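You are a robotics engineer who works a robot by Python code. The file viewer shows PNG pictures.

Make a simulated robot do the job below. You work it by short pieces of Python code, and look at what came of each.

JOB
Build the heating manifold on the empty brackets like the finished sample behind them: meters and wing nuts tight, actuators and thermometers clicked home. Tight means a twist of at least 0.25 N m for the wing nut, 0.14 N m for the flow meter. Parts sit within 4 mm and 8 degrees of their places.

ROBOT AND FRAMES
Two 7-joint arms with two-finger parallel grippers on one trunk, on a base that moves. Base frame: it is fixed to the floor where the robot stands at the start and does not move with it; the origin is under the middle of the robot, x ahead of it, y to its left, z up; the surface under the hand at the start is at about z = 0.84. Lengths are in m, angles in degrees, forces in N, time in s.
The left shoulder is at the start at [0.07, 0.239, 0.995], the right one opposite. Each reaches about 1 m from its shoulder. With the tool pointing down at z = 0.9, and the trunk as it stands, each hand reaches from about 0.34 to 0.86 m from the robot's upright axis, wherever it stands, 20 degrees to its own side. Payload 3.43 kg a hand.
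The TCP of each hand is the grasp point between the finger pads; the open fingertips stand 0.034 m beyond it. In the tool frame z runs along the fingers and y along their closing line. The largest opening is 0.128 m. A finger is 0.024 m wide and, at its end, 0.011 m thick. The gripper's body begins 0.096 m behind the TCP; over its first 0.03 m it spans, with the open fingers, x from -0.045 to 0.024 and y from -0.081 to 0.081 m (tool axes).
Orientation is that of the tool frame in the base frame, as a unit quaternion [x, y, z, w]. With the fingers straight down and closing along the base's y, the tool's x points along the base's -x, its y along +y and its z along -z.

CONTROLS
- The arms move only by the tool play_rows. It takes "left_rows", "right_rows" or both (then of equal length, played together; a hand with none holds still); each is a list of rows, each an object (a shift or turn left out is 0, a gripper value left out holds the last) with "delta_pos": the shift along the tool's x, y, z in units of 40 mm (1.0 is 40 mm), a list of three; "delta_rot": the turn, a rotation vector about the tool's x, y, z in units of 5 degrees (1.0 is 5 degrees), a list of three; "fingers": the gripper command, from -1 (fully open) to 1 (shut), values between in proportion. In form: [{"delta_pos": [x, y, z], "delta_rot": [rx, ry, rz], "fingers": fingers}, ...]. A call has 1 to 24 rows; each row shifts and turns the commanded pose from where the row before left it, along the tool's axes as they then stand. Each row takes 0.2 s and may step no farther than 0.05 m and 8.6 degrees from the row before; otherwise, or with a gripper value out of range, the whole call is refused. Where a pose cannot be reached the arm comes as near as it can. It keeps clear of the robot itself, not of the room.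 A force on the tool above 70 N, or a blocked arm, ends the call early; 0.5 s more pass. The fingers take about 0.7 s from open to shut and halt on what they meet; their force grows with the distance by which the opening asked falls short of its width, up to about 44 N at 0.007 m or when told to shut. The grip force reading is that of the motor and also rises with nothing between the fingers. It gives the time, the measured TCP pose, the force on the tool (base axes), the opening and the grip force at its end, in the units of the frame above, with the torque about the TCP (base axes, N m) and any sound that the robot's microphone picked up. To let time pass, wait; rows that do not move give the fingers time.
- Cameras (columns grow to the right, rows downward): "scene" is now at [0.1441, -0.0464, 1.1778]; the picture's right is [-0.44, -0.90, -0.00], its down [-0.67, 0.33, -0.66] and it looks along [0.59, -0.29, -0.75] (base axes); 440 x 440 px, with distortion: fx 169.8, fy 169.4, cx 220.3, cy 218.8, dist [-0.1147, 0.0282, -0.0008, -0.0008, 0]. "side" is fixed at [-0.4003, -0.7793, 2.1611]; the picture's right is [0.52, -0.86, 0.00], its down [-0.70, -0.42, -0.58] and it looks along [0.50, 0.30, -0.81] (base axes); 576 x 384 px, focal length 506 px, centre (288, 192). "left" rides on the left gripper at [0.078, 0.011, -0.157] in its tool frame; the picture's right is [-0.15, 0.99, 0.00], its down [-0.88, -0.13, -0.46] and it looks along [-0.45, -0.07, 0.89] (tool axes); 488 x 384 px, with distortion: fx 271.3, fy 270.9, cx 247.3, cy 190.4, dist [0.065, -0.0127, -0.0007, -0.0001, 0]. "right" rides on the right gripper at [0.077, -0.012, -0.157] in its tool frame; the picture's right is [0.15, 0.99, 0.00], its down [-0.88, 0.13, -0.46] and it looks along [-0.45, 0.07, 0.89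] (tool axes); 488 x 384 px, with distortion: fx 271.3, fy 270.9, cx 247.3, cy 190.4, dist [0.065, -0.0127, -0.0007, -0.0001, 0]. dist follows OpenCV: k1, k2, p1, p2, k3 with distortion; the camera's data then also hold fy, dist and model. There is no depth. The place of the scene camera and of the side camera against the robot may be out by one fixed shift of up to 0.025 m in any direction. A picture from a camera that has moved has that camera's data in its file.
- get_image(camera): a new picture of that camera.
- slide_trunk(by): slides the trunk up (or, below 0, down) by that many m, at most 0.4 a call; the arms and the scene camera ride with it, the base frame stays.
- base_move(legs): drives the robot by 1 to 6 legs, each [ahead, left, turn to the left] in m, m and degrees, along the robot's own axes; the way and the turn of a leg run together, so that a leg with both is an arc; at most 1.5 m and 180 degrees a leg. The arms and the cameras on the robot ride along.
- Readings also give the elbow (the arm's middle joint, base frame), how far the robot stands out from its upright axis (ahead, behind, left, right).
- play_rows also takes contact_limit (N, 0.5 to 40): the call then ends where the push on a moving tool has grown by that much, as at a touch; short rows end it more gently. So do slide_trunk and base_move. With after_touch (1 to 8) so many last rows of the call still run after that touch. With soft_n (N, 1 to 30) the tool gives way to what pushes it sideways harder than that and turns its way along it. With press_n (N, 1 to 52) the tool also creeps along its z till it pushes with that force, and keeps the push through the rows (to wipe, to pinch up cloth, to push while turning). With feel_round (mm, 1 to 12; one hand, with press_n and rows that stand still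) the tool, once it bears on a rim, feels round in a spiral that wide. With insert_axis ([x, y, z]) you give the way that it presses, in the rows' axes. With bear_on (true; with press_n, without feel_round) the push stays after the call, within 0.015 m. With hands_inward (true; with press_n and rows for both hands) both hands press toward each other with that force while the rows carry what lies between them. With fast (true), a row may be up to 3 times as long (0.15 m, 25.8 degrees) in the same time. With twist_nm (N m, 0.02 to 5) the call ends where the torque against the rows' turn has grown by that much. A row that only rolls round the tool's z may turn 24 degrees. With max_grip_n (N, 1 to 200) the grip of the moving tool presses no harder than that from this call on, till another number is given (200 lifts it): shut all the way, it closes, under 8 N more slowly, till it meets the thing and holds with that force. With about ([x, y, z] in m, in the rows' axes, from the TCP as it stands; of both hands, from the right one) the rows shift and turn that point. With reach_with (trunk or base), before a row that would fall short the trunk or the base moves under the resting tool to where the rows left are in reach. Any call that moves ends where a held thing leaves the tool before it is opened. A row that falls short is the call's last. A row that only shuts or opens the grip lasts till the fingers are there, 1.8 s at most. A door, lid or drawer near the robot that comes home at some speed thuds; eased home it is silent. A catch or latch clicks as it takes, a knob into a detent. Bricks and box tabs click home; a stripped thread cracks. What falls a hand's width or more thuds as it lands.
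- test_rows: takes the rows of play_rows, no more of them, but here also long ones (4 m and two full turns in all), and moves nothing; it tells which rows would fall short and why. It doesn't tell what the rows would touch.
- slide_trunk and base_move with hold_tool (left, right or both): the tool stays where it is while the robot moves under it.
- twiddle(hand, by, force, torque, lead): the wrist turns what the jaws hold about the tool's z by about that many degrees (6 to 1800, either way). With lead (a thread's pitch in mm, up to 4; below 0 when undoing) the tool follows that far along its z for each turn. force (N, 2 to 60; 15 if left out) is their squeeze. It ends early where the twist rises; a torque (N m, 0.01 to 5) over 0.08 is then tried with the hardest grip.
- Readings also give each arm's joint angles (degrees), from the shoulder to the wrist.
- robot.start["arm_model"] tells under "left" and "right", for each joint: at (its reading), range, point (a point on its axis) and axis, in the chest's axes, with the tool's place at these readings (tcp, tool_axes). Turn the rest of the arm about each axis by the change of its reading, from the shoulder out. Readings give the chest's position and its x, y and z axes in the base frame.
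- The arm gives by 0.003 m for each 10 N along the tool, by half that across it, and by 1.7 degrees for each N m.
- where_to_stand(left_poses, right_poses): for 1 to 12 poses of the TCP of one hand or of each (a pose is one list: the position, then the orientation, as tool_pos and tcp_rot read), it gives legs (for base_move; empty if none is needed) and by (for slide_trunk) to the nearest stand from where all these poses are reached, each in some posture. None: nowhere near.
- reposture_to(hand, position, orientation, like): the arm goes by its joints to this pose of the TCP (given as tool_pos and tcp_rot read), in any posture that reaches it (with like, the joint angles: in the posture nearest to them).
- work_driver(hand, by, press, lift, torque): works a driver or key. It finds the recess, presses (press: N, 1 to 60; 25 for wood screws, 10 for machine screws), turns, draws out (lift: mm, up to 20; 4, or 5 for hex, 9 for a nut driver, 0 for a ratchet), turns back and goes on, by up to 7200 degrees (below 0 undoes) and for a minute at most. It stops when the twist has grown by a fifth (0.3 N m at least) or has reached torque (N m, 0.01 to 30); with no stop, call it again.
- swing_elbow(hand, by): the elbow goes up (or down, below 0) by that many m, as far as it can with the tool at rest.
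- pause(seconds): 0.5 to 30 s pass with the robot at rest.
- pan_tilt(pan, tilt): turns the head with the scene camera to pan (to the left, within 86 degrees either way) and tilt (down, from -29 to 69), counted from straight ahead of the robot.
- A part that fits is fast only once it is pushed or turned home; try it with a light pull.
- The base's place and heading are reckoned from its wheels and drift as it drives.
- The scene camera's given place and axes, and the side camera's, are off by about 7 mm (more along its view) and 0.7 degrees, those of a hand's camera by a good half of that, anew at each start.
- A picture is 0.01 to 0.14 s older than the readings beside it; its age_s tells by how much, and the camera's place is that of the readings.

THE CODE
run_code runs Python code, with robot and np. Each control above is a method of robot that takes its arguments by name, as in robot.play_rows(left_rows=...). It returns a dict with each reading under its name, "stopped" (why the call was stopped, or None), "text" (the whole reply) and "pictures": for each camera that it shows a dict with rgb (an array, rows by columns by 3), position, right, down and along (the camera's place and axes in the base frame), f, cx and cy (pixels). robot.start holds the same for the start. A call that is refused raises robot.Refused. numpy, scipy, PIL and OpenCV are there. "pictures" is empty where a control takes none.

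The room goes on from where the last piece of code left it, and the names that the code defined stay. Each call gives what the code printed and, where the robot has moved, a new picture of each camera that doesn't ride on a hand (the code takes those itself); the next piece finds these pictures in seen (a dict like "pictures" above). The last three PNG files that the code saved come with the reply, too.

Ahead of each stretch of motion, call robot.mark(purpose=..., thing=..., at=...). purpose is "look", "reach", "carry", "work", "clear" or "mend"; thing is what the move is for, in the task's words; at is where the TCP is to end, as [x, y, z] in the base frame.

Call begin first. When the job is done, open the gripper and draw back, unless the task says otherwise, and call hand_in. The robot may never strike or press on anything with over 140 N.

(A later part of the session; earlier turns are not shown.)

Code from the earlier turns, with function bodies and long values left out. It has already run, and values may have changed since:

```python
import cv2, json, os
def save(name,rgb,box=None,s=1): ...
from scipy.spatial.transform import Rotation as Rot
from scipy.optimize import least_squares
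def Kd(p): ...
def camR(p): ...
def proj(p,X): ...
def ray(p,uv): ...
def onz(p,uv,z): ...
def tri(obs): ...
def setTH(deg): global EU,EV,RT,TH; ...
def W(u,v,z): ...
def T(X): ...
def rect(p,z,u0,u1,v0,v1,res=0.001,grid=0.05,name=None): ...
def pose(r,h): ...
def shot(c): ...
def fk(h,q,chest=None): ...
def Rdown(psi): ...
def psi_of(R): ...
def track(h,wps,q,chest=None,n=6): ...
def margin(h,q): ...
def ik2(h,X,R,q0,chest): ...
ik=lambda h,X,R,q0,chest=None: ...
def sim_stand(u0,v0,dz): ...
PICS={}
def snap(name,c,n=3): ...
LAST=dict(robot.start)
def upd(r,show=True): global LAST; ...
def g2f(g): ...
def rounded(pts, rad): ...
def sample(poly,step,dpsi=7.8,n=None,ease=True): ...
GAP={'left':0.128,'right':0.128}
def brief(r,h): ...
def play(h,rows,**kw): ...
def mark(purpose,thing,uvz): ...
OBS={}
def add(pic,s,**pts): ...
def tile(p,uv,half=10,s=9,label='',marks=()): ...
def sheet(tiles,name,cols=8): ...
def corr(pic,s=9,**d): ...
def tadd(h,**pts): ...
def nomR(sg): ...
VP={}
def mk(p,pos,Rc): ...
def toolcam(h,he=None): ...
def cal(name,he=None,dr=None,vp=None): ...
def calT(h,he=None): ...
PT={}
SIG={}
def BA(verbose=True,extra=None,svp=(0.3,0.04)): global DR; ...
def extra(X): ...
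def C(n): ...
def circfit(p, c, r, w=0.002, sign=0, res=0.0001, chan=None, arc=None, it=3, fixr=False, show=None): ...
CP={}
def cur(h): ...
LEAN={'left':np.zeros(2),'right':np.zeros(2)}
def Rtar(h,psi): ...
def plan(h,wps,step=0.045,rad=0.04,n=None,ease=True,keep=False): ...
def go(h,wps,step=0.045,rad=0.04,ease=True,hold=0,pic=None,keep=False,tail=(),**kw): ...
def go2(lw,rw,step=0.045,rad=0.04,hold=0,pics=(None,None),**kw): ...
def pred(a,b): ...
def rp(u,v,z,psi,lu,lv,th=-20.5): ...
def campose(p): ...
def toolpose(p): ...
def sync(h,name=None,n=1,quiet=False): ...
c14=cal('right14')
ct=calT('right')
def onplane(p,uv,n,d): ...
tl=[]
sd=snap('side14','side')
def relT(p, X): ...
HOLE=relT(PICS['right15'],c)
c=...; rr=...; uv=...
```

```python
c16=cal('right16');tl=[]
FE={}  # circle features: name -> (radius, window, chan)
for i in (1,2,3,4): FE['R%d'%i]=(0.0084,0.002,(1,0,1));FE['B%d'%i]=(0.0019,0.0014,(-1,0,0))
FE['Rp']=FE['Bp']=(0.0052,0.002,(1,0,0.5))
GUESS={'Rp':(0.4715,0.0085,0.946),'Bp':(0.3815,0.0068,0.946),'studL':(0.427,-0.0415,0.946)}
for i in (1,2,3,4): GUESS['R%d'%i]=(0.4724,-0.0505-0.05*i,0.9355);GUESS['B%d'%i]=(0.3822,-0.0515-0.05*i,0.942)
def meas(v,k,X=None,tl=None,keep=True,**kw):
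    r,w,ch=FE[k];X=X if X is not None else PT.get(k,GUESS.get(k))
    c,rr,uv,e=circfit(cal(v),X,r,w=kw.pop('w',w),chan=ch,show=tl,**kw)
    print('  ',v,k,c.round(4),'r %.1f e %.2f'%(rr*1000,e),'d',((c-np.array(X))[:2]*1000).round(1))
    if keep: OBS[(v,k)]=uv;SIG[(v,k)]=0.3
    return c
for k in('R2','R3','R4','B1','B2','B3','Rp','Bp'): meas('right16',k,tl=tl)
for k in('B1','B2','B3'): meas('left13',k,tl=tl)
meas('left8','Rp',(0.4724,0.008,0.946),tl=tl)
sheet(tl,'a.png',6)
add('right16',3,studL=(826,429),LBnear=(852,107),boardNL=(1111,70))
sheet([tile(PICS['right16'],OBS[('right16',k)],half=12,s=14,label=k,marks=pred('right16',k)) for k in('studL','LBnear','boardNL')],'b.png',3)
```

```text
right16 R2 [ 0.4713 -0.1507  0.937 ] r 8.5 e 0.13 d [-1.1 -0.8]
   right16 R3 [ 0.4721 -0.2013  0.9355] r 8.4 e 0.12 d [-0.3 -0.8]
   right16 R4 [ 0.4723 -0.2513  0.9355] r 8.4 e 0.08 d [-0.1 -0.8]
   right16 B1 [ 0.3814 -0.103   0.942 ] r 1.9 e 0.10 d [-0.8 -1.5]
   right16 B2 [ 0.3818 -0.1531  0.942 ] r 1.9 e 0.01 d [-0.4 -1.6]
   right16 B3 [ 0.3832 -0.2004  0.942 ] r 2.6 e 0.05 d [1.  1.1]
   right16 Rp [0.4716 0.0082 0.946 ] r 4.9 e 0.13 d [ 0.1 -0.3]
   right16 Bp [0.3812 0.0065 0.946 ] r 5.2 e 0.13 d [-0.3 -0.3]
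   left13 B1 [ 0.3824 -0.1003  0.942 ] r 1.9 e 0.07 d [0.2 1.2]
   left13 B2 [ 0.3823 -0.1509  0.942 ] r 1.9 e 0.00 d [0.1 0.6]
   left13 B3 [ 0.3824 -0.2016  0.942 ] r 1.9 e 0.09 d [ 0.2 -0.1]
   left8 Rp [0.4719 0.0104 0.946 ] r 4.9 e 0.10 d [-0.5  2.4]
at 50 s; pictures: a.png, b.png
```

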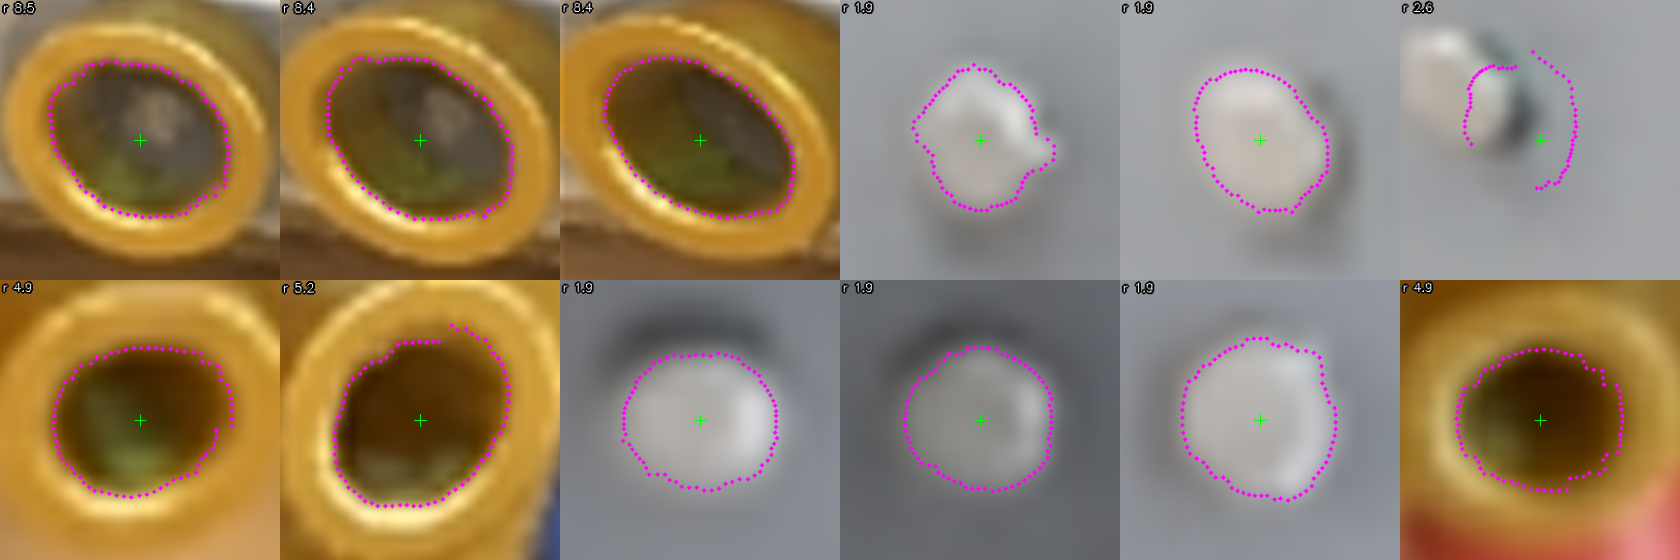

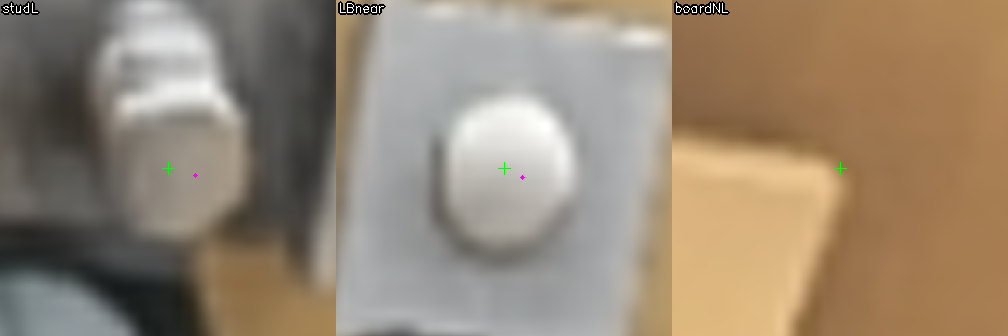

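```python
meas('right16','B3',(0.382,-0.2033,0.942))
corr('right16',s=14,studL=(8,2),LBnear=(4,0),boardNL=(3,-2))
def extra(X):
    r=[]
    for grp in (('LBfar','LBnear','RBfar','RBnear'),('boardFL','boardFR','boardNL','boardNR'),('studL','studR'),('b1','b2','b3','b4'),('m1','m2','m3','m4'),('ring1','ring2','ring3','ring4'),('sLs','sRs'),('wing1','wing2'),('r1','r2','r3','r4'),('R1','R2','R3','R4'),('B1','B2','B3','B4'),('act1','act1b','act2','act3','act4'),('Rp','Bp')):
        g=[k for k in grp if k in X]
        r+=[(X[k][2]-X[g[0]][2])/0.0002 for k in g[1:]]
    return r
BA(extra=extra,verbose=False,svp=(0.5,0.07));print({k:PT[k].round(4) for k in PT if k[0] in 'RBs' or k in('hole1','act2')},VP['right16'],VP['right15'])
S=T(onz(cal('right16'),OBS[('right16','studL')],PT['studL'][2]-VP['right16'][2]/1000));print('stud as seen',S)
HOLE=relT(PICS['right15'],T(onz(cal('right15'),OBS[('right15','hole1')],0.8518)));print(HOLE)
```

```text
right16 B3 [ 0.3819 -0.2033  0.942 ] r 1.8 e 0.06 d [-0.1  0. ]
rms 0.209
HE L [ 3.57 -1.17 -2.7  -0.02 -0.34  0.34] [0.55 0.26 1.16 0.05 0.09 0.05]
HE R [-3.09  3.52 -0.47 -0.37 -0.06 -0.52] [0.53 0.22 1.17 0.05 0.1  0.06]
drift [ 0.74 -0.11 -0.63] g [  23.01 -103.02   53.16   29.16   -0.41    0.32    0.37]
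big {('left', 'fd'): array([-0.2,  1.7])}
{'RBfar': array([ 0.5057, -0.3103,  0.8593]), 'hole1': array([ 0.4457, -0.5359,  0.8514]), 'sLs': array([ 0.718 , -0.0403,  1.0201]), 'sRs': array([ 0.7196, -0.3111,  1.0201]), 'studL': array([ 0.4274, -0.0407,  0.9465]), 'studR': array([ 0.4279, -0.3115,  0.9465]), 'RBnear': array([ 0.3494, -0.3101,  0.8593]), 'act2': array([ 0.5197, -0.5887,  0.896 ]), 'R1': array([ 0.4721, -0.1003,  0.937 ]), 'R2': array([ 0.4721, -0.1502,  0.937 ]), 'B1': array([ 0.3819, -0.102 ,  0.9439]), 'B2': array([ 0.3821, -0.1518,  0.9439]), 'B3': array([ 0.3822, -0.2016,  0.9439]), 'R3': array([ 0.4721, -0.2   ,  0.937 ]), 'Rp': array([0.4714, 0.0084, 0.9483])} [ 0.5757  0.4804  0.5533  0.0101 -0.0144 -0.0237] [-0.3916 -0.0776 -0.284   0.0081 -0.0003 -0.015 ]
stud as seen [ 0.4272 -0.0413  0.946 ]
[10.436   0.2121 30.6684]
at 50 s; pictures: none, as the robot has not moved
```

```python
r=go('right',[(0.4376,-0.0415,0.997,180),(0.4376,-0.0415,0.983,180)],rad=0.01,step=0.015,hold=1,pic='right17')
tl=[]
for k in('R3','R4','B1','B2','Rp','Bp'):
    X=PT.get(k,GUESS.get(k))
    if proj(cal('right17'),W(*X))[0][0]>12: meas('right17',k,tl=tl)
p=cal('right17');tl=[tile(p,proj(p,W(*PT['studL']))[0],half=14,s=20,label='stud')]
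t,R=toolpose(PICS['right17']);print('hole at',T(t+R@HOLE/1000),'stud',PT['studL'])
sheet(tl,'a.png',1);save('b.png',p['rgb'],s=2)
```

```text
right t=51.2 uvz [ 0.4361 -0.0398  0.9828] psi 179.7 lean(u,v) -0.1 0.1 gap 0.0212 grip 44.1 F(uvz) [1.3 1.8 1.6] Tq [0.09 0.02 0.  ] q [ 124    3 -113  108  119  -63   90]
   >> right joints allow a turn about the tool's z of: [110.0, -270.0]
   fused right [ 0.437  -0.0405  0.9837] psi 179.69 lean [-0.06  0.11]
   right17 R3 [ 0.4719 -0.1988  0.937 ] r 8.3 e 0.11 d [-0.2  1.1]
   right17 B1 [ 0.3818 -0.1007  0.9439] r 1.8 e 0.07 d [-0.1  1.3]
   right17 B2 [ 0.3819 -0.1506  0.9439] r 1.9 e 0.01 d [-0.2  1.2]
   right17 Rp [0.4719 0.0096 0.9483] r 5.3 e 0.17 d [0.5 1.3]
   right17 Bp [0.382  0.0085 0.946 ] r 5.2 e 0.12 d [0.5 1.7]
hole at [ 0.4265 -0.0402  0.9531] stud [ 0.4274 -0.0407  0.9465]
at 51 s; pictures: scene, side, a.png, b.png
```

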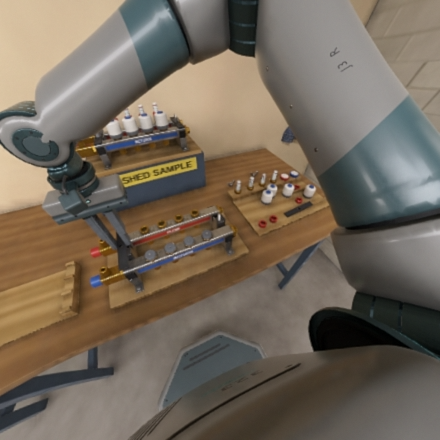

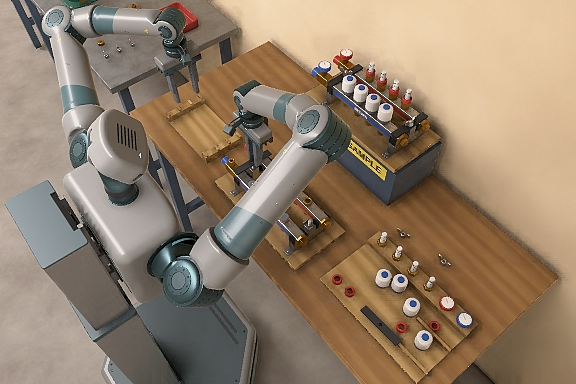

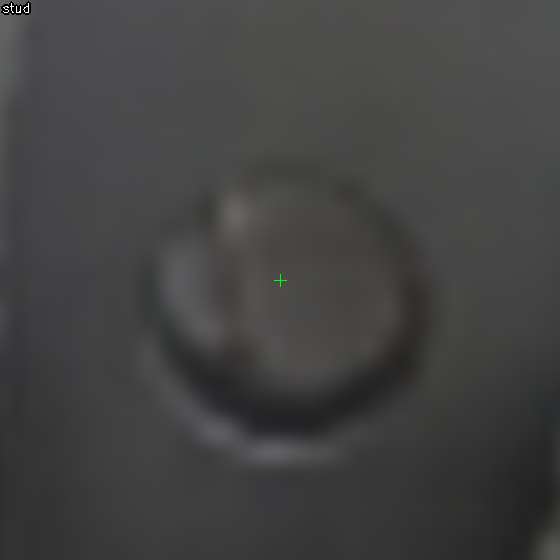

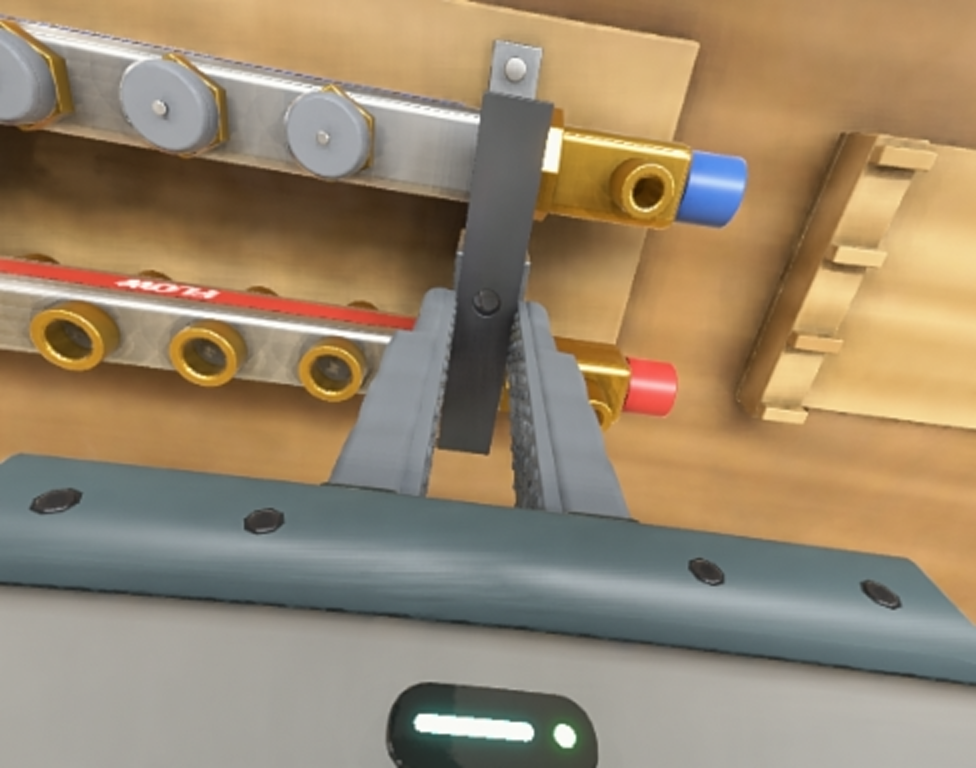

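```python
FIX={'left':None,'right':None}
def locate(v,keys=None,svp=(0.6,0.08),apply=True):
    ks=[k for w,k in OBS if w==v and k in PT and (keys is None or k in keys)]
    X=np.array([W(*PT[k]) for k in ks]);U=np.array([OBS[(v,k)] for k in ks])
    s=least_squares(lambda x:np.r_[((proj(cal(v,vp=x),X)-U)/0.35).ravel(),x/np.array([svp[0]*1.5]*3+[svp[1]]*3)],np.zeros(6),loss='soft_l1',f_scale=2)
    VP[v]=s.x;res=np.abs(s.fun[:-6]).max()*0.35
    print('   locate',v,ks,'shift uvz mm',T(s.x[:3]).round(2),'rot',s.x[3:].round(2),'maxres px %.2f'%res)
    if apply: FIX[PICS[v]['cam']]=s.x
    return s.x
def fixed_pose(v):
    t,R=toolpose(PICS[v]);x=VP.get(v,np.zeros(6));return t+x[:3]/1000,Rot.from_rotvec(np.radians(x[3:])).as_matrix()@R
_sync=sync
def sync(h,name=None,n=1,quiet=False):
    p=_sync(h,name,n,quiet)
    if FIX[h] is not None:
        t,R=CP[h];x=FIX[h];CP[h]=(t+x[:3]/1000,Rot.from_rotvec(np.radians(x[3:])).as_matrix()@R)
    return p
_play=play
def play(h,rows,**kw):
    FIX[h]=None;return _play(h,rows,**kw)
def tcp_for(target,off,psi,h='right'):
    # TCP (u,v) that puts the tool-frame point off (mm) over target
    o=T(Rtar(h,psi)@np.array(off)/1000);return target[0]-o[0],target[1]-o[1]
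locate('right17')
u,v=tcp_for(PT['studL'],HOLE,180);print(u,v)
r=go('right',[(u,v,0.982,180),(u,v,0.958,180)],rad=0.001,step=0.003,contact_limit=4,pic='right18')
save('b.png',PICS['right18']['rgb'],box=(150,20,380,250),s=4)
```

```text
locate right17 ['R3', 'B1', 'B2', 'Rp'] shift uvz mm [ 0.03 -1.21 -0.21] rot [-0.03  0.01  0.06] maxres px 0.33
0.43787802946115056 -0.040863836526132735
right t=53.5 uvz [ 0.4386 -0.0407  0.9657] psi 180.2 lean(u,v) 0.3 -0.2 gap 0.0212 grip 43.3 F(uvz) [0.3 0.9 1.1] Tq [ 0.03 -0.03  0.02] q [ 123    2 -114  108  118  -61   91]
   >> right joints allow a turn about the tool's z of: [110.0, -270.0]
   >> stopped in row 9 (right hand): the force on the tool changed by as much as was asked; the commanded pose now lies on the row's line, as far along as the tool got
   STOPPED stopped in row 9 (right hand): the force on the tool changed by as much as was asked; the commanded pose now lies on the row's line, as far along as the tool got
   fused right [ 0.4382 -0.0403  0.9649] psi 180.27 lean [ 0.24 -0.18]
at 53 s; pictures: scene, side, b.png
```

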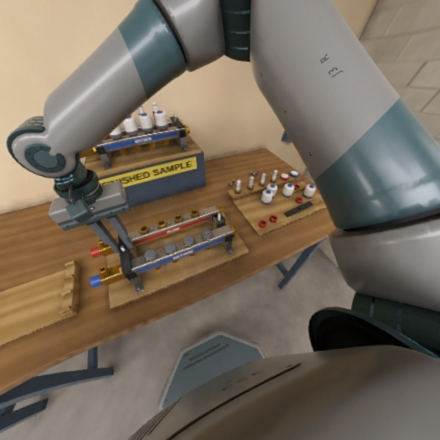

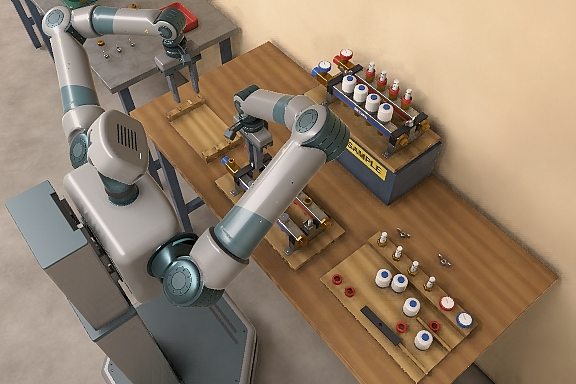

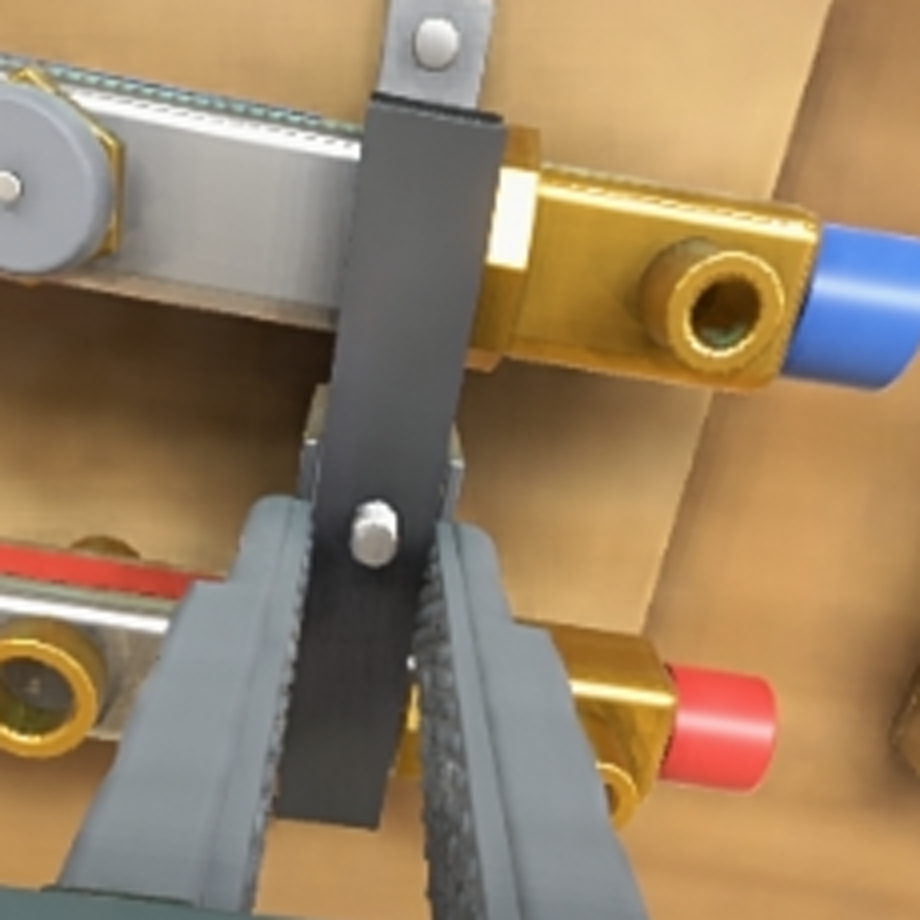

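```python
mark('clear','clamp strip',(0.438,-0.06,1.01))
r=play('right',[{'delta_pos':[0,0,-0.0005/0.04],'fingers':g2f(0.034)}]);GAP['right']=0.034
sync('right','right19',4)
save('a.png',PICS['right19']['rgb'],box=(150,20,380,250),s=4)
def corners(v,pts,s=3): 
    add(v,s,**pts);return [tile(PICS[v],OBS[(v,k)],half=8,s=12,label=v+k) for k in pts]
tl=corners('right1',dict(s2a=(698,309),s2b=(694,349),s2c=(442,270),s2d=(442,312)))+corners('right6',dict(s2a=(684,121),s2b=(653,161)))+corners('right14',dict(s2a=(948,355),s2b=(870,345)))+corners('right15',dict(s2a=(997,333),s2b=(903,319)))
sheet(tl,'b.png',5)
sd=snap('side19','side');save('c.png',np.hstack([PICS['side0']['rgb'][215:384,310:490],sd['rgb'][215:384,310:490]]),s=4)
```

```text
right t=54.2 uvz [ 0.4384 -0.0403  0.9667] psi 180.2 lean(u,v) 0.2 -0.2 gap 0.0341 grip 0.0 F(uvz) [-0.1  0.6  0.1] Tq [-0.    0.01  0.02] q [ 123    2 -114  108  118  -62   91]
   >> right joints allow a turn about the tool's z of: [110.0, -270.0]
   fused right [ 0.4386 -0.0411  0.9663] psi 180.27 lean [ 0.13 -0.22]
at 54 s; pictures: scene, side, a.png, b.png, c.png
```

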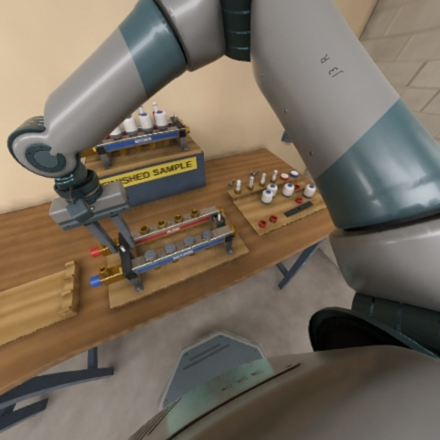

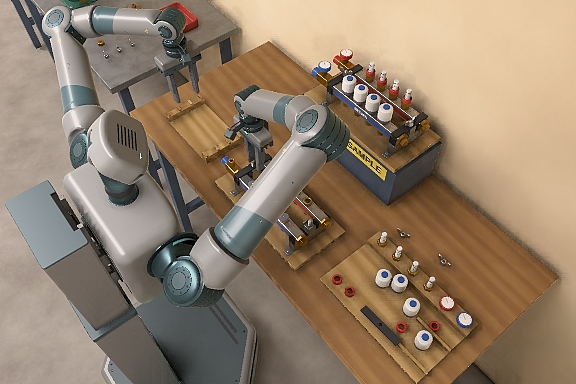

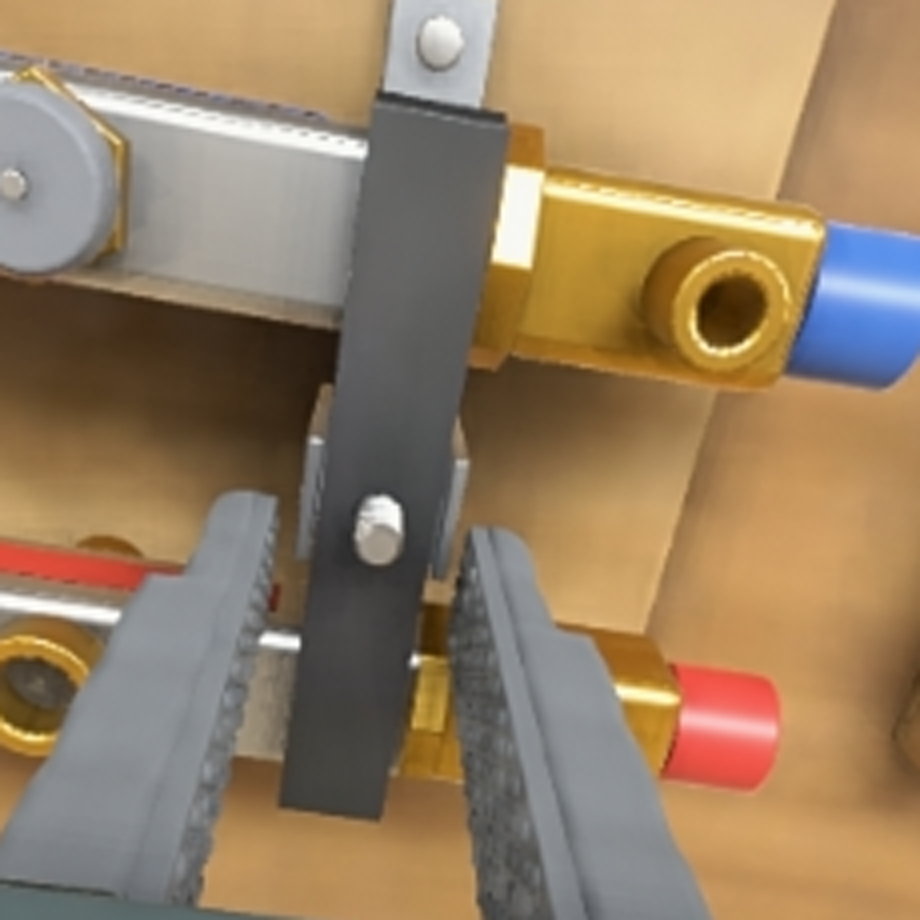

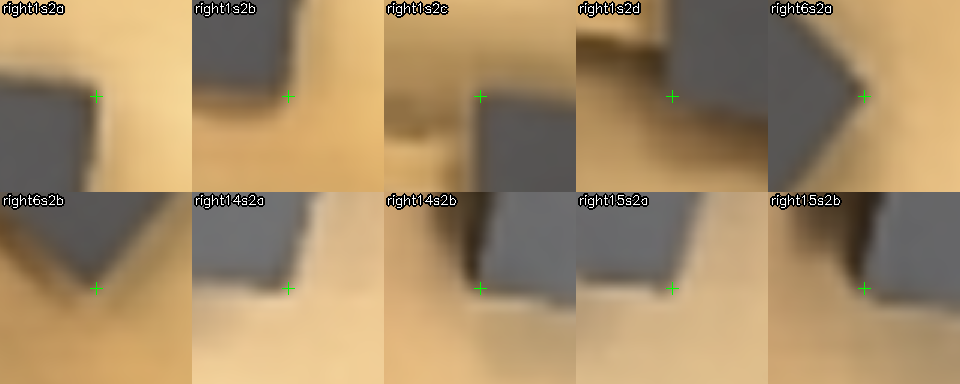

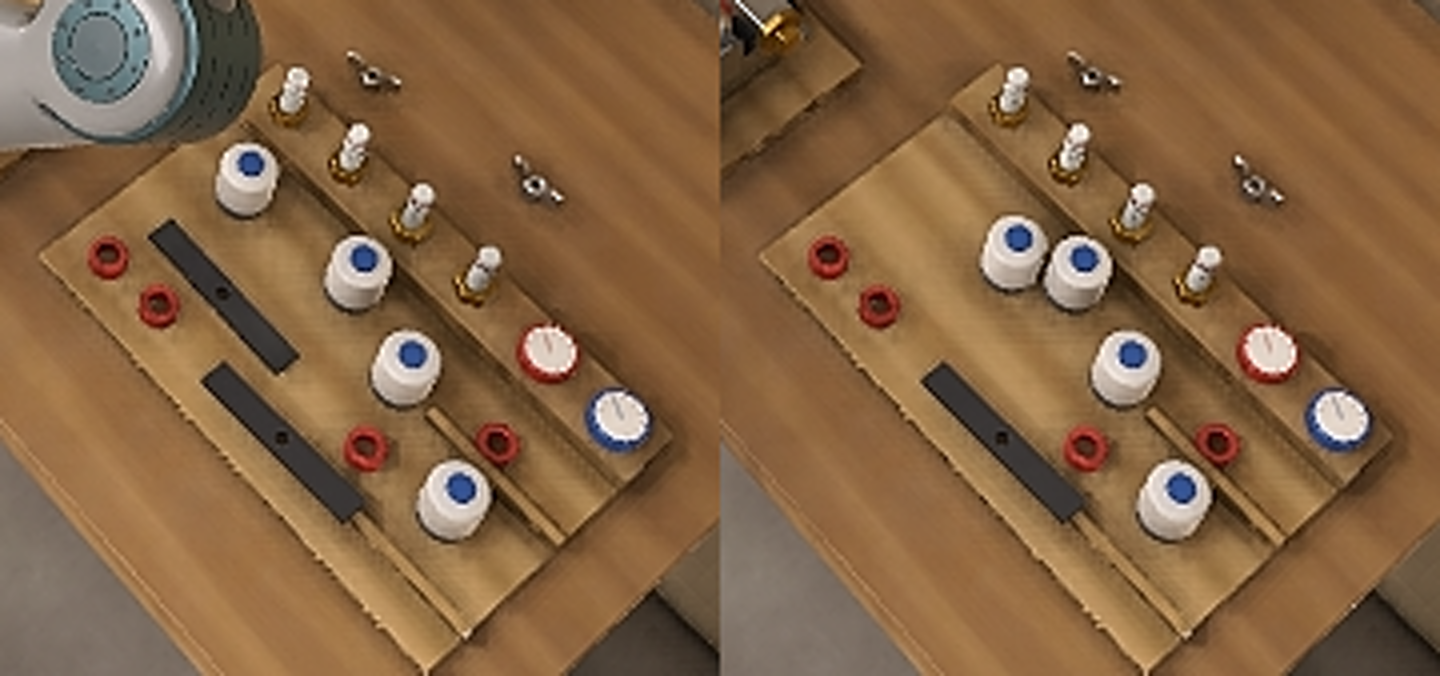

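```python
corr('right1',s=12,s2a=(3,-8),s2b=(-2,0),s2d=(-4,2));corr('right6',s=12,s2a=(2,-3),s2b=(-2,-4));corr('right14',s=12,s2a=(2,3),s2b=(-3,4));corr('right15',s=12,s2a=(2,2),s2b=(-2,5))
for k in('s2a','s2b','hole2'):
    X,e=tri([(C(v),OBS[(v,j)]) for v,j in OBS if j==k]);print(k,T(X),e)
for z in(0.860,0.862,0.864): print(z,T(onz(C('right1'),OBS[('right1','s2c')],z)),T(onz(C('right1'),OBS[('right1','s2d')],z)))
def plan(h,wps,step=0.045,rad=0.04,n=None,ease=True,keep=False,eb=None):
    sync(h,quiet=True)
    c=cur(h);g=GAP[h];pts=[np.r_[c,g]];useg=any(len(w)>4 for w in wps)
    for w in wps:
        if len(w)>4: g=w[4]
        pts.append(np.r_[[pts[-1][i] if w[i] is None else w[i] for i in range(4)],g])
    k=np.round((pts[1][3]-pts[0][3])/360) if abs(pts[1][3]-pts[0][3])>270 else 0
    pts[0][3]+=360*k
    Sm=sample(rounded(pts,rad),step,n=n,ease=ease)
    t,R=CP[h];rows=[]
    E=Rot.from_matrix(R@Rtar(h,pts[0][3]).T).as_rotvec()
    if np.degrees(np.linalg.norm(E))>1.5 and len(Sm)>8: eb=(0.25,0.75)
    for i,s in enumerate(Sm):
        X=W(*s[:3]);f=1 if keep else max(0,1-(i+1)/min(len(Sm),4))
        if eb and not keep: f=1-np.clip(((i+1)/len(Sm)-eb[0])/(eb[1]-eb[0]),0,1)
        Rn=Rot.from_rotvec(E*f).as_matrix()@Rtar(h,s[3])
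        row={'delta_pos':[float(x) for x in R.T@(X-t)/0.04],'delta_rot':[float(x) for x in np.degrees(Rot.from_matrix(R.T@Rn).as_rotvec())/5]}
        if useg: row['fingers']=g2f(s[4])
        rows.append(row);t,R=X,Rn
    return rows,(g if useg else GAP[h])
```

```text
s2a [ 0.3903 -0.5719  0.8511] [array([0.1, 0.3]), array([ 0.2, -0.3]), array([ 0.3, -0.2]), array([-0.3, -0.2])]
s2b [ 0.4117 -0.572   0.8516] [array([ 0.2, -0.2]), array([-0.3,  0.5]), array([ 0.5, -0.4]), array([0.1, 0.1])]
hole2 [ 0.4014 -0.6366  0.8567] [array([0.1, 0.1]), array([-0. , -0.3]), array([-0.2,  0.2])]
0.86 [ 0.3914 -0.7029  0.86  ] [ 0.4125 -0.704   0.86  ]
0.862 [ 0.3911 -0.7023  0.862 ] [ 0.412  -0.7034  0.862 ]
0.864 [ 0.3907 -0.7017  0.864 ] [ 0.4116 -0.7027  0.864 ]
at 54 s; pictures: none, as the robot has not moved
```

```python
LEAN['right']=np.array([0,-4.8])
mark('reach','clamp strip',(0.4013,-0.6238,0.8844))
r=go('right',[(None,None,1.015,180.2,0.034),(0.41,-0.42,1.01,245,0.034),(0.4013,-0.619,0.95,270.3,0.034),(0.4013,-0.6225,0.902,270.3,0.034)],rad=0.03,pic='right20')
FE['hole2']=(0.005,0.0014,None);H2=meas('right20','hole2',(0.4014,-0.6366,0.8567))
save('a.png',PICS['right20']['rgb'],s=2)
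```

```text
right t=58.8 uvz [ 0.4012 -0.6217  0.9   ] psi 270.1 lean(u,v) 0.0 -4.8 gap 0.0341 grip 0.0 F(uvz) [ 0.  -0.6  0.1] Tq [ 0.   -0.03  0.  ] q [ 118   84 -120  123   88  -90  -52]
   >> right joints allow a turn about the tool's z of: [220.0, -120.0]
   fused right [ 0.4004 -0.6213  0.9003] psi 270.10 lean [-0.03 -4.76]
   right20 hole2 [ 0.4009 -0.6371  0.8567] r 4.9 e 0.09 d [-0.5 -0.5]
at 59 s; pictures: scene, side, a.png
```

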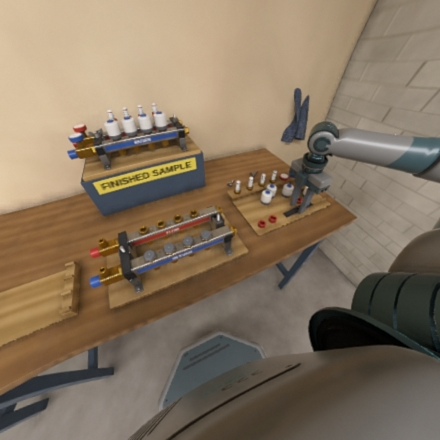

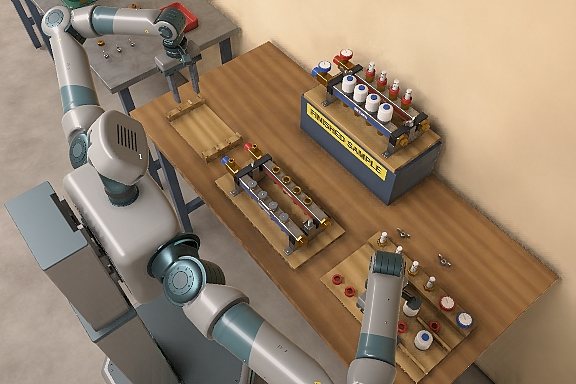

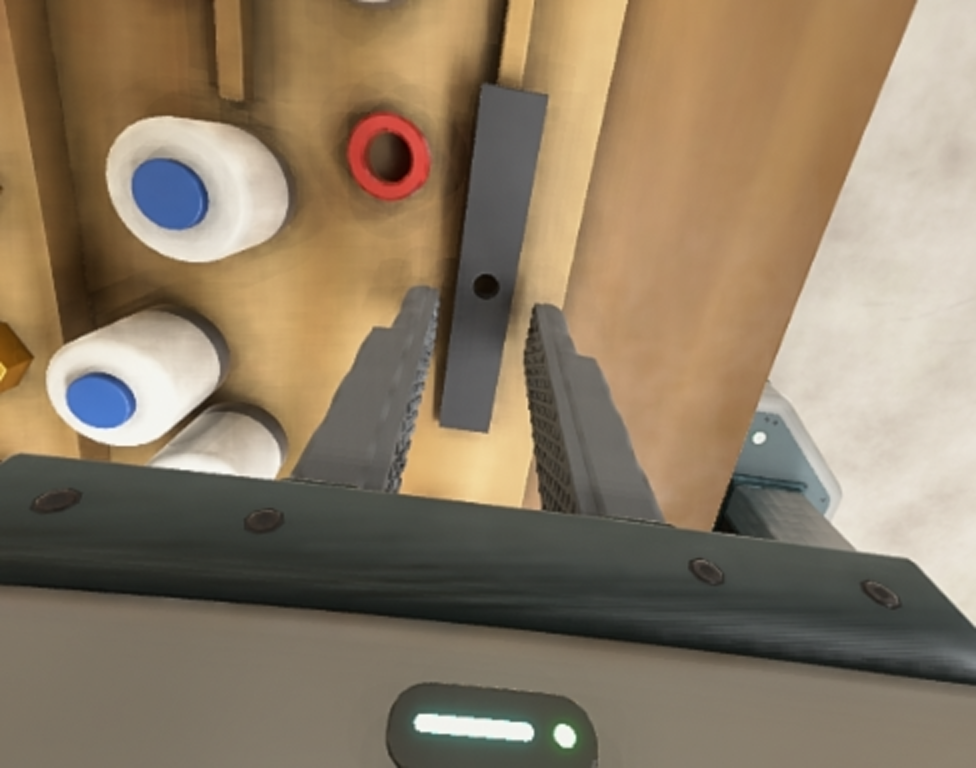

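```python
for k in('act2','act3','ring3'): FE[k]=(0.0095,0.002,(0,0,1)) if k[0]=='a' else (0.0082,0.002,(1,0.5,0))
meas('right20','act2');meas('right20','act3');meas('right20','ring3',(0.441,-0.674,0.8574))
r=go('right',[(0.401,-0.6243,0.8842,270.3,0.030)],step=0.005,contact_limit=3,after_touch=1,tail=[{'fingers':1.0}],pic='right21')
def meas_held(v,off,r,w=0.0014,chan=None,tl=None,arc=None,fixr=False):
    # circle on a held part, level in the tool frame; returns tool-frame mm
    p=dict(calT('right'));p['rgb']=PICS[v]['rgb']
    # map the tool frame onto a virtual bench frame
    A=RT@np.diag([1,-1,-1.])
    q=mk(p,A@p['position'],camR(p)@A.T);o=np.array(off)/1000
    c,rr,uv,e=circfit(q,(o[0],-o[1],-o[2]),r,w=w,chan=chan,show=tl,arc=arc,fixr=fixr)
    c=np.array([c[0],-c[1],-c[2]])*1000;print('   held',c.round(2),'r %.2f e %.2f'%(rr*1000,e));return c
HOLE=meas_held('right21',relT(PICS['right21'],H2),0.005)
print(meas_held('right15',(10.4,0.2,30.67),0.005))
assert 0.018<LAST['right_finger_gap']<0.024
LEAN['right']=np.array([0,0.])
mark('carry','clamp strip',(0.438,-0.3115,0.965))
r=go('right',[(0.401,-0.62,0.97,270.3),(0.41,-0.56,1.015,255),(0.438,-0.37,1.015,185),(0.438,-0.34,1.0,180)],rad=0.03,pic='right22')
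save('a.png',PICS['right22']['rgb'],s=3)
```

```text
right20 act2 [ 0.5197 -0.589   0.896 ] r 9.9 e 0.33 d [-0.  -0.2]
   right20 act3 [ 0.4941 -0.6574  0.896 ] r 9.7 e 0.21 d [ 0.1 -0. ]
   right20 ring3 [ 0.441  -0.6763  0.8574] r 8.1 e 0.11 d [ 0.  -2.3]
right t=60.7 uvz [ 0.4009 -0.6252  0.885 ] psi 270.1 lean(u,v) -0.3 -4.9 gap 0.0212 grip 43.4 F(uvz) [-0.6 -0.9 -0.3] Tq [ 0.1  -0.01 -0.02] q [ 117   84 -120  122   87  -88  -52]
   >> right joints allow a turn about the tool's z of: [220.0, -120.0]
   fused right [ 0.4013 -0.6251  0.8851] psi 270.18 lean [-0.36 -4.87]
   held [10.3   0.2  29.34] r 4.97 e 0.05
   held [10.43  0.2  30.67] r 4.93 e 0.09
[10.4326  0.2017 30.67  ]
right t=64.7 uvz [ 0.435  -0.3397  1.0003] psi 180.4 lean(u,v) 0.7 0.1 gap 0.0212 grip 43.7 F(uvz) [-0.4 -0.6 -0.8] Tq [ 0.   -0.01 -0.01] q [ 125   46 -115  128  110  -77   74]
   >> right joints allow a turn about the tool's z of: [110.0, -250.0]
   fused right [ 0.4362 -0.3385  1.0006] psi 180.36 lean [0.62 0.13]
at 65 s; pictures: scene, side, a.png
```

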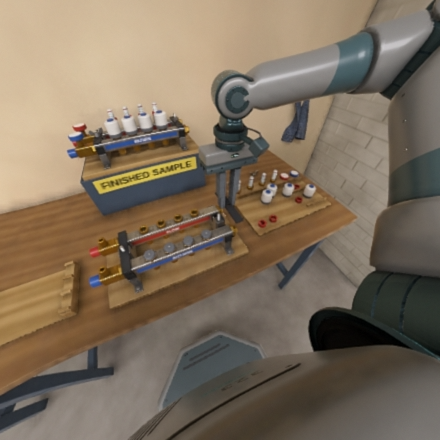

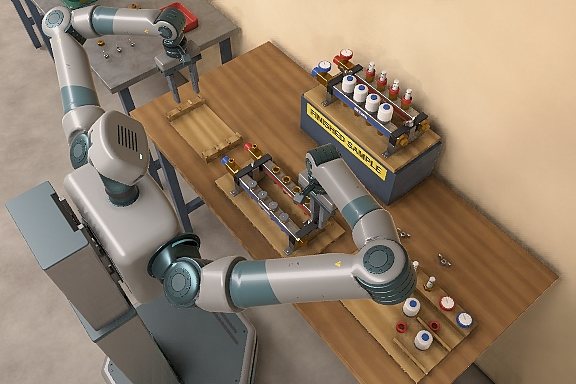

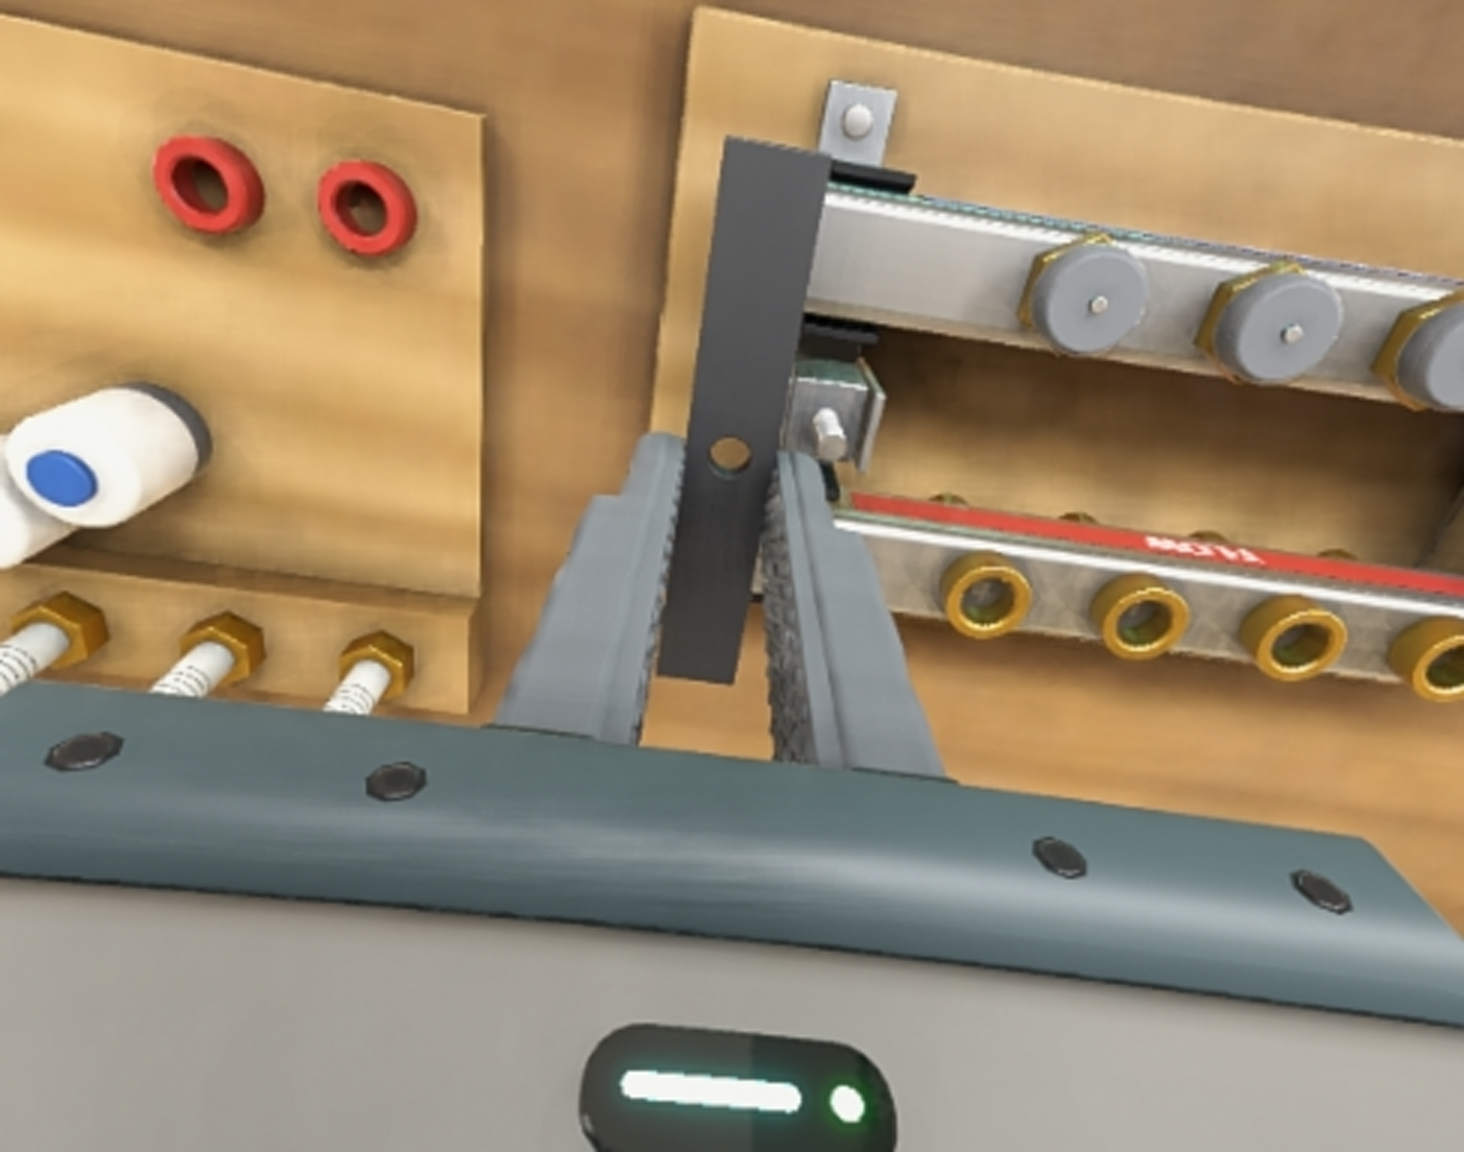

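```python
tl=[]
FE['ring1']=FE['ring2']=FE['ring3']=FE['ring4']=(0.0082,0.002,(1,0.5,0));FE['act1b']=FE['act4']=FE['act2']
PT.setdefault('R4',np.array([0.4721,-0.25,0.937]));PT.setdefault('B4',np.array([0.3823,-0.2516,0.9439]))
for k in('R2','R3','R4','ring1','ring2'): meas('right22',k,tl=tl,w=0.003)
add('right22',3,studR=(832,447),RBnear=(857,120),boardNR=(697,7),B4=(1098,305),B3=(1293,334))
for k in('B3','B4'): meas('right22',k,T(onz(cal('right22'),OBS[('right22',k)],0.9439)),tl=tl)
tl+=[tile(PICS['right22'],OBS[('right22',k)],half=10,s=14,label=k,marks=pred('right22',k)) for k in('studR','RBnear','boardNR')]
sheet(tl,'a.png',5)
HOLE=meas_held('right22',HOLE,0.005)
```

```text
right22 R2 [ 0.4723 -0.1505  0.937 ] r 8.3 e 0.12 d [ 0.2 -0.3]
   right22 R3 [ 0.4723 -0.2006  0.937 ] r 8.4 e 0.10 d [ 0.2 -0.7]
   right22 R4 [ 0.4723 -0.2507  0.937 ] r 8.4 e 0.13 d [ 0.2 -0.7]
   right22 ring1 [ 0.4019 -0.4657  0.8578] r 8.2 e 0.09 d [0.5 0.1]
   right22 ring2 [ 0.4041 -0.5149  0.8578] r 8.2 e 0.13 d [0.6 0.4]
   right22 B3 [ 0.382  -0.2025  0.9439] r 1.9 e 0.08 d [-0.2 -0. ]
   right22 B4 [ 0.3821 -0.2524  0.9439] r 1.8 e 0.03 d [-0.3  0.2]
   held [10.85 -0.11 29.34] r 4.37 e 0.17
at 65 s; pictures: a.png
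```

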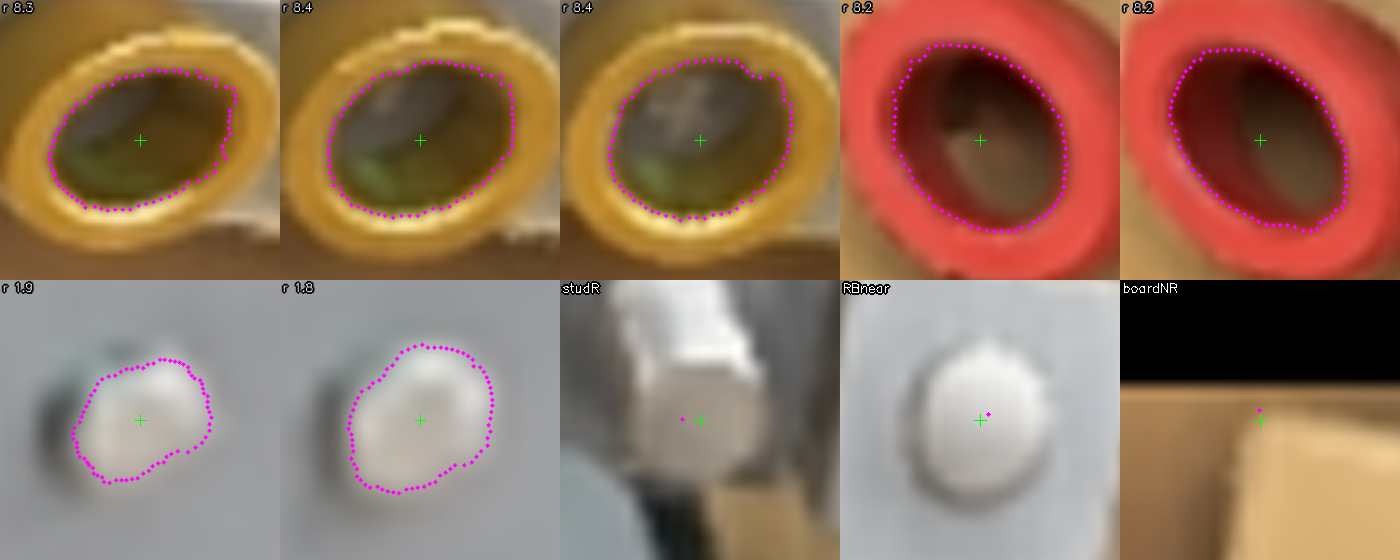

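```python
HOLE=np.array([10.3,0.2,29.34])
corr('right22',s=14,studR=(-1,2),RBnear=(2,-3),boardNR=(-6,-5));SIG[('right22','boardNR')]=0.7
for k in('s2a','s2b','s2c','s2d'):
    for v,j in list(OBS):
        if j==k: del OBS[(v,j)]
BA(extra=extra,verbose=False,svp=(0.55,0.07));print({k:PT[k].round(4) for k in PT if k[0] in 'RB' or k[:4] in('stud','ring')},VP['right22'])
locate('right22')
u,v=tcp_for(PT['studR'],HOLE,180);print(u,v)
r=go('right',[(u,v,0.996,180),(u,v,0.9825,180)],rad=0.01,step=0.015,hold=1,pic='right23')
def visible(v,k,m=14):
    uv=proj(cal(v),W(*PT[k]))[0];p=PICS[v]
    if not(m<uv[0]<488-m and m<uv[1]<384): return False
    if uv[1]+m>228+uv[0]*0.1: return False
    g=p['gap']/2;ct=calT('right')
    for s in(-1,1):
        pts=np.array([(x,s*y,z) for x in(-0.012,0.012) for y,z in((g,0.034),(g+0.011,0.034),(g+0.016,-0.01),(g+0.016,-0.085),(g,-0.085))])
        hull=cv2.convexHull(proj(ct,pts).astype(np.float32))
        if cv2.pointPolygonTest(hull,tuple(float(x) for x in uv),True)>-m: return False
    return True
def autoloc(v,keys,w=None,**kw):
    got=[]
    for k in keys:
        if k in PT and visible(v,k,m=14 if FE[k][0]>0.004 else 7):
            r,w0,ch=FE[k];X=PT[k]
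            best=None
            for d in ([(0,0)] if r>0.004 else [(0,0),(1.2,0),(-1.2,0),(0,1.2),(0,-1.2)]):
                try: c,rr,uv,e=circfit(cal(v),X+np.r_[d,0]/1000,r,w=0.003 if r>0.007 else w0,chan=ch)
                except Exception: continue
                sc=abs(rr-r)*1000+e
                if best is None or sc<best[0]: best=(sc,c,rr,uv,e)
            if best is None: continue
            sc,c,rr,uv,e=best
            ok=abs(rr-r)<0.0004 and e<0.25
            print('    ',k,'d',((c-X)[:2]*1000).round(1),'r %.1f e %.2f'%(rr*1000,e),'' if ok else 'REJ')
            if ok: OBS[(v,k)]=uv;SIG[(v,k)]=0.3;got.append(k)
    if got: return locate(v,got,**kw)
autoloc('right23',['R1','R2','R3','R4','B1','B2','B3','B4','ring1','ring2'])
p=C('right23');t,R=fixed_pose('right23');print('hole at',T(t+R@HOLE/1000),'stud',PT['studR'])
sheet([tile(p,proj(p,W(*PT['studR']))[0],half=14,s=20,label='stud')],'a.png',1)
```

```text
rms 0.2
HE L [ 3.87 -1.07 -2.97 -0.   -0.39  0.35] [0.49 0.25 1.13 0.05 0.09 0.05]
HE R [-2.86  3.5  -0.75 -0.35 -0.09 -0.5 ] [0.46 0.21 1.12 0.05 0.1  0.05]
drift [ 0.65 -0.16 -0.6 ] g [  22.86 -102.95   53.53   29.36   -0.38    0.32    0.48]
big {('right14', 'm2'): array([0.6, 0.6]), ('left', 'fd'): array([-0.3,  1.7])}
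{'RBfar': array([ 0.5058, -0.3101,  0.8597]), 'ring1': array([ 0.4015, -0.4659,  0.8578]), 'ring2': array([ 0.4037, -0.5152,  0.8578]), 'studL': array([ 0.4275, -0.0403,  0.9465]), 'studR': array([ 0.4279, -0.3109,  0.9464]), 'RBnear': array([ 0.3494, -0.3104,  0.8597]), 'R1': array([ 0.4725, -0.1001,  0.9364]), 'R2': array([ 0.4725, -0.1502,  0.9364]), 'B1': array([ 0.3819, -0.1018,  0.9433]), 'B2': array([ 0.382 , -0.1519,  0.9433]), 'B3': array([ 0.3821, -0.202 ,  0.9432]), 'R3': array([ 0.4724, -0.2003,  0.9364]), 'Rp': array([0.4717, 0.0089, 0.9482]), 'R4': array([ 0.4726, -0.2504,  0.9363]), 'B4': array([ 0.3823, -0.2516,  0.9439]), 'Bp': array([0.3817, 0.0071, 0.9482]), 'ring3': array([ 0.4411, -0.6762,  0.8578])} [-0.1249 -0.042  -0.1506  0.0132  0.0181 -0.0321]
   locate right22 ['R2', 'R3', 'R4', 'ring1', 'ring2', 'studR', 'RBnear', 'boardNR', 'B4', 'B3'] shift uvz mm [-0.05  0.06 -0.1 ] rot [-0.    0.05 -0.05] maxres px 0.81
0.43816782875889704 -0.3111368937175856
right t=66.0 uvz [ 0.4379 -0.3128  0.9835] psi 180.0 lean(u,v) -0.1 0.1 gap 0.0212 grip 43.4 F(uvz) [-0.5  0.7 -0.9] Tq [-0.01 -0.    0.01] q [ 123   42 -116  127  108  -74   77]
   >> right joints allow a turn about the tool's z of: [110.0, -250.0]
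   fused right [ 0.4385 -0.3127  0.9833] psi 179.91 lean [-0.08  0.06]
     R2 d [0.4 0.4] r 8.4 e 0.13 
     R3 d [0.3 0.2] r 8.5 e 0.15 
     B3 d [0.1 0.2] r 1.9 e 0.01 
     B4 d [-0.2 -0.6] r 1.8 e 0.02 
     ring1 d [ 0.2 -0.3] r 8.2 e 0.14 
     ring2 d [ 0.1 -0.4] r 8.2 e 0.08 
   locate right23 ['R2', 'R3', 'B3', 'B4', 'ring1', 'ring2'] shift uvz mm [ 0.04  0.31 -0.49] rot [-0.04  0.04 -0.03] maxres px 0.54
hole at [ 0.4282 -0.3122  0.9535] stud [ 0.4279 -0.3109  0.9464]
at 66 s; pictures: scene, side, a.png
```

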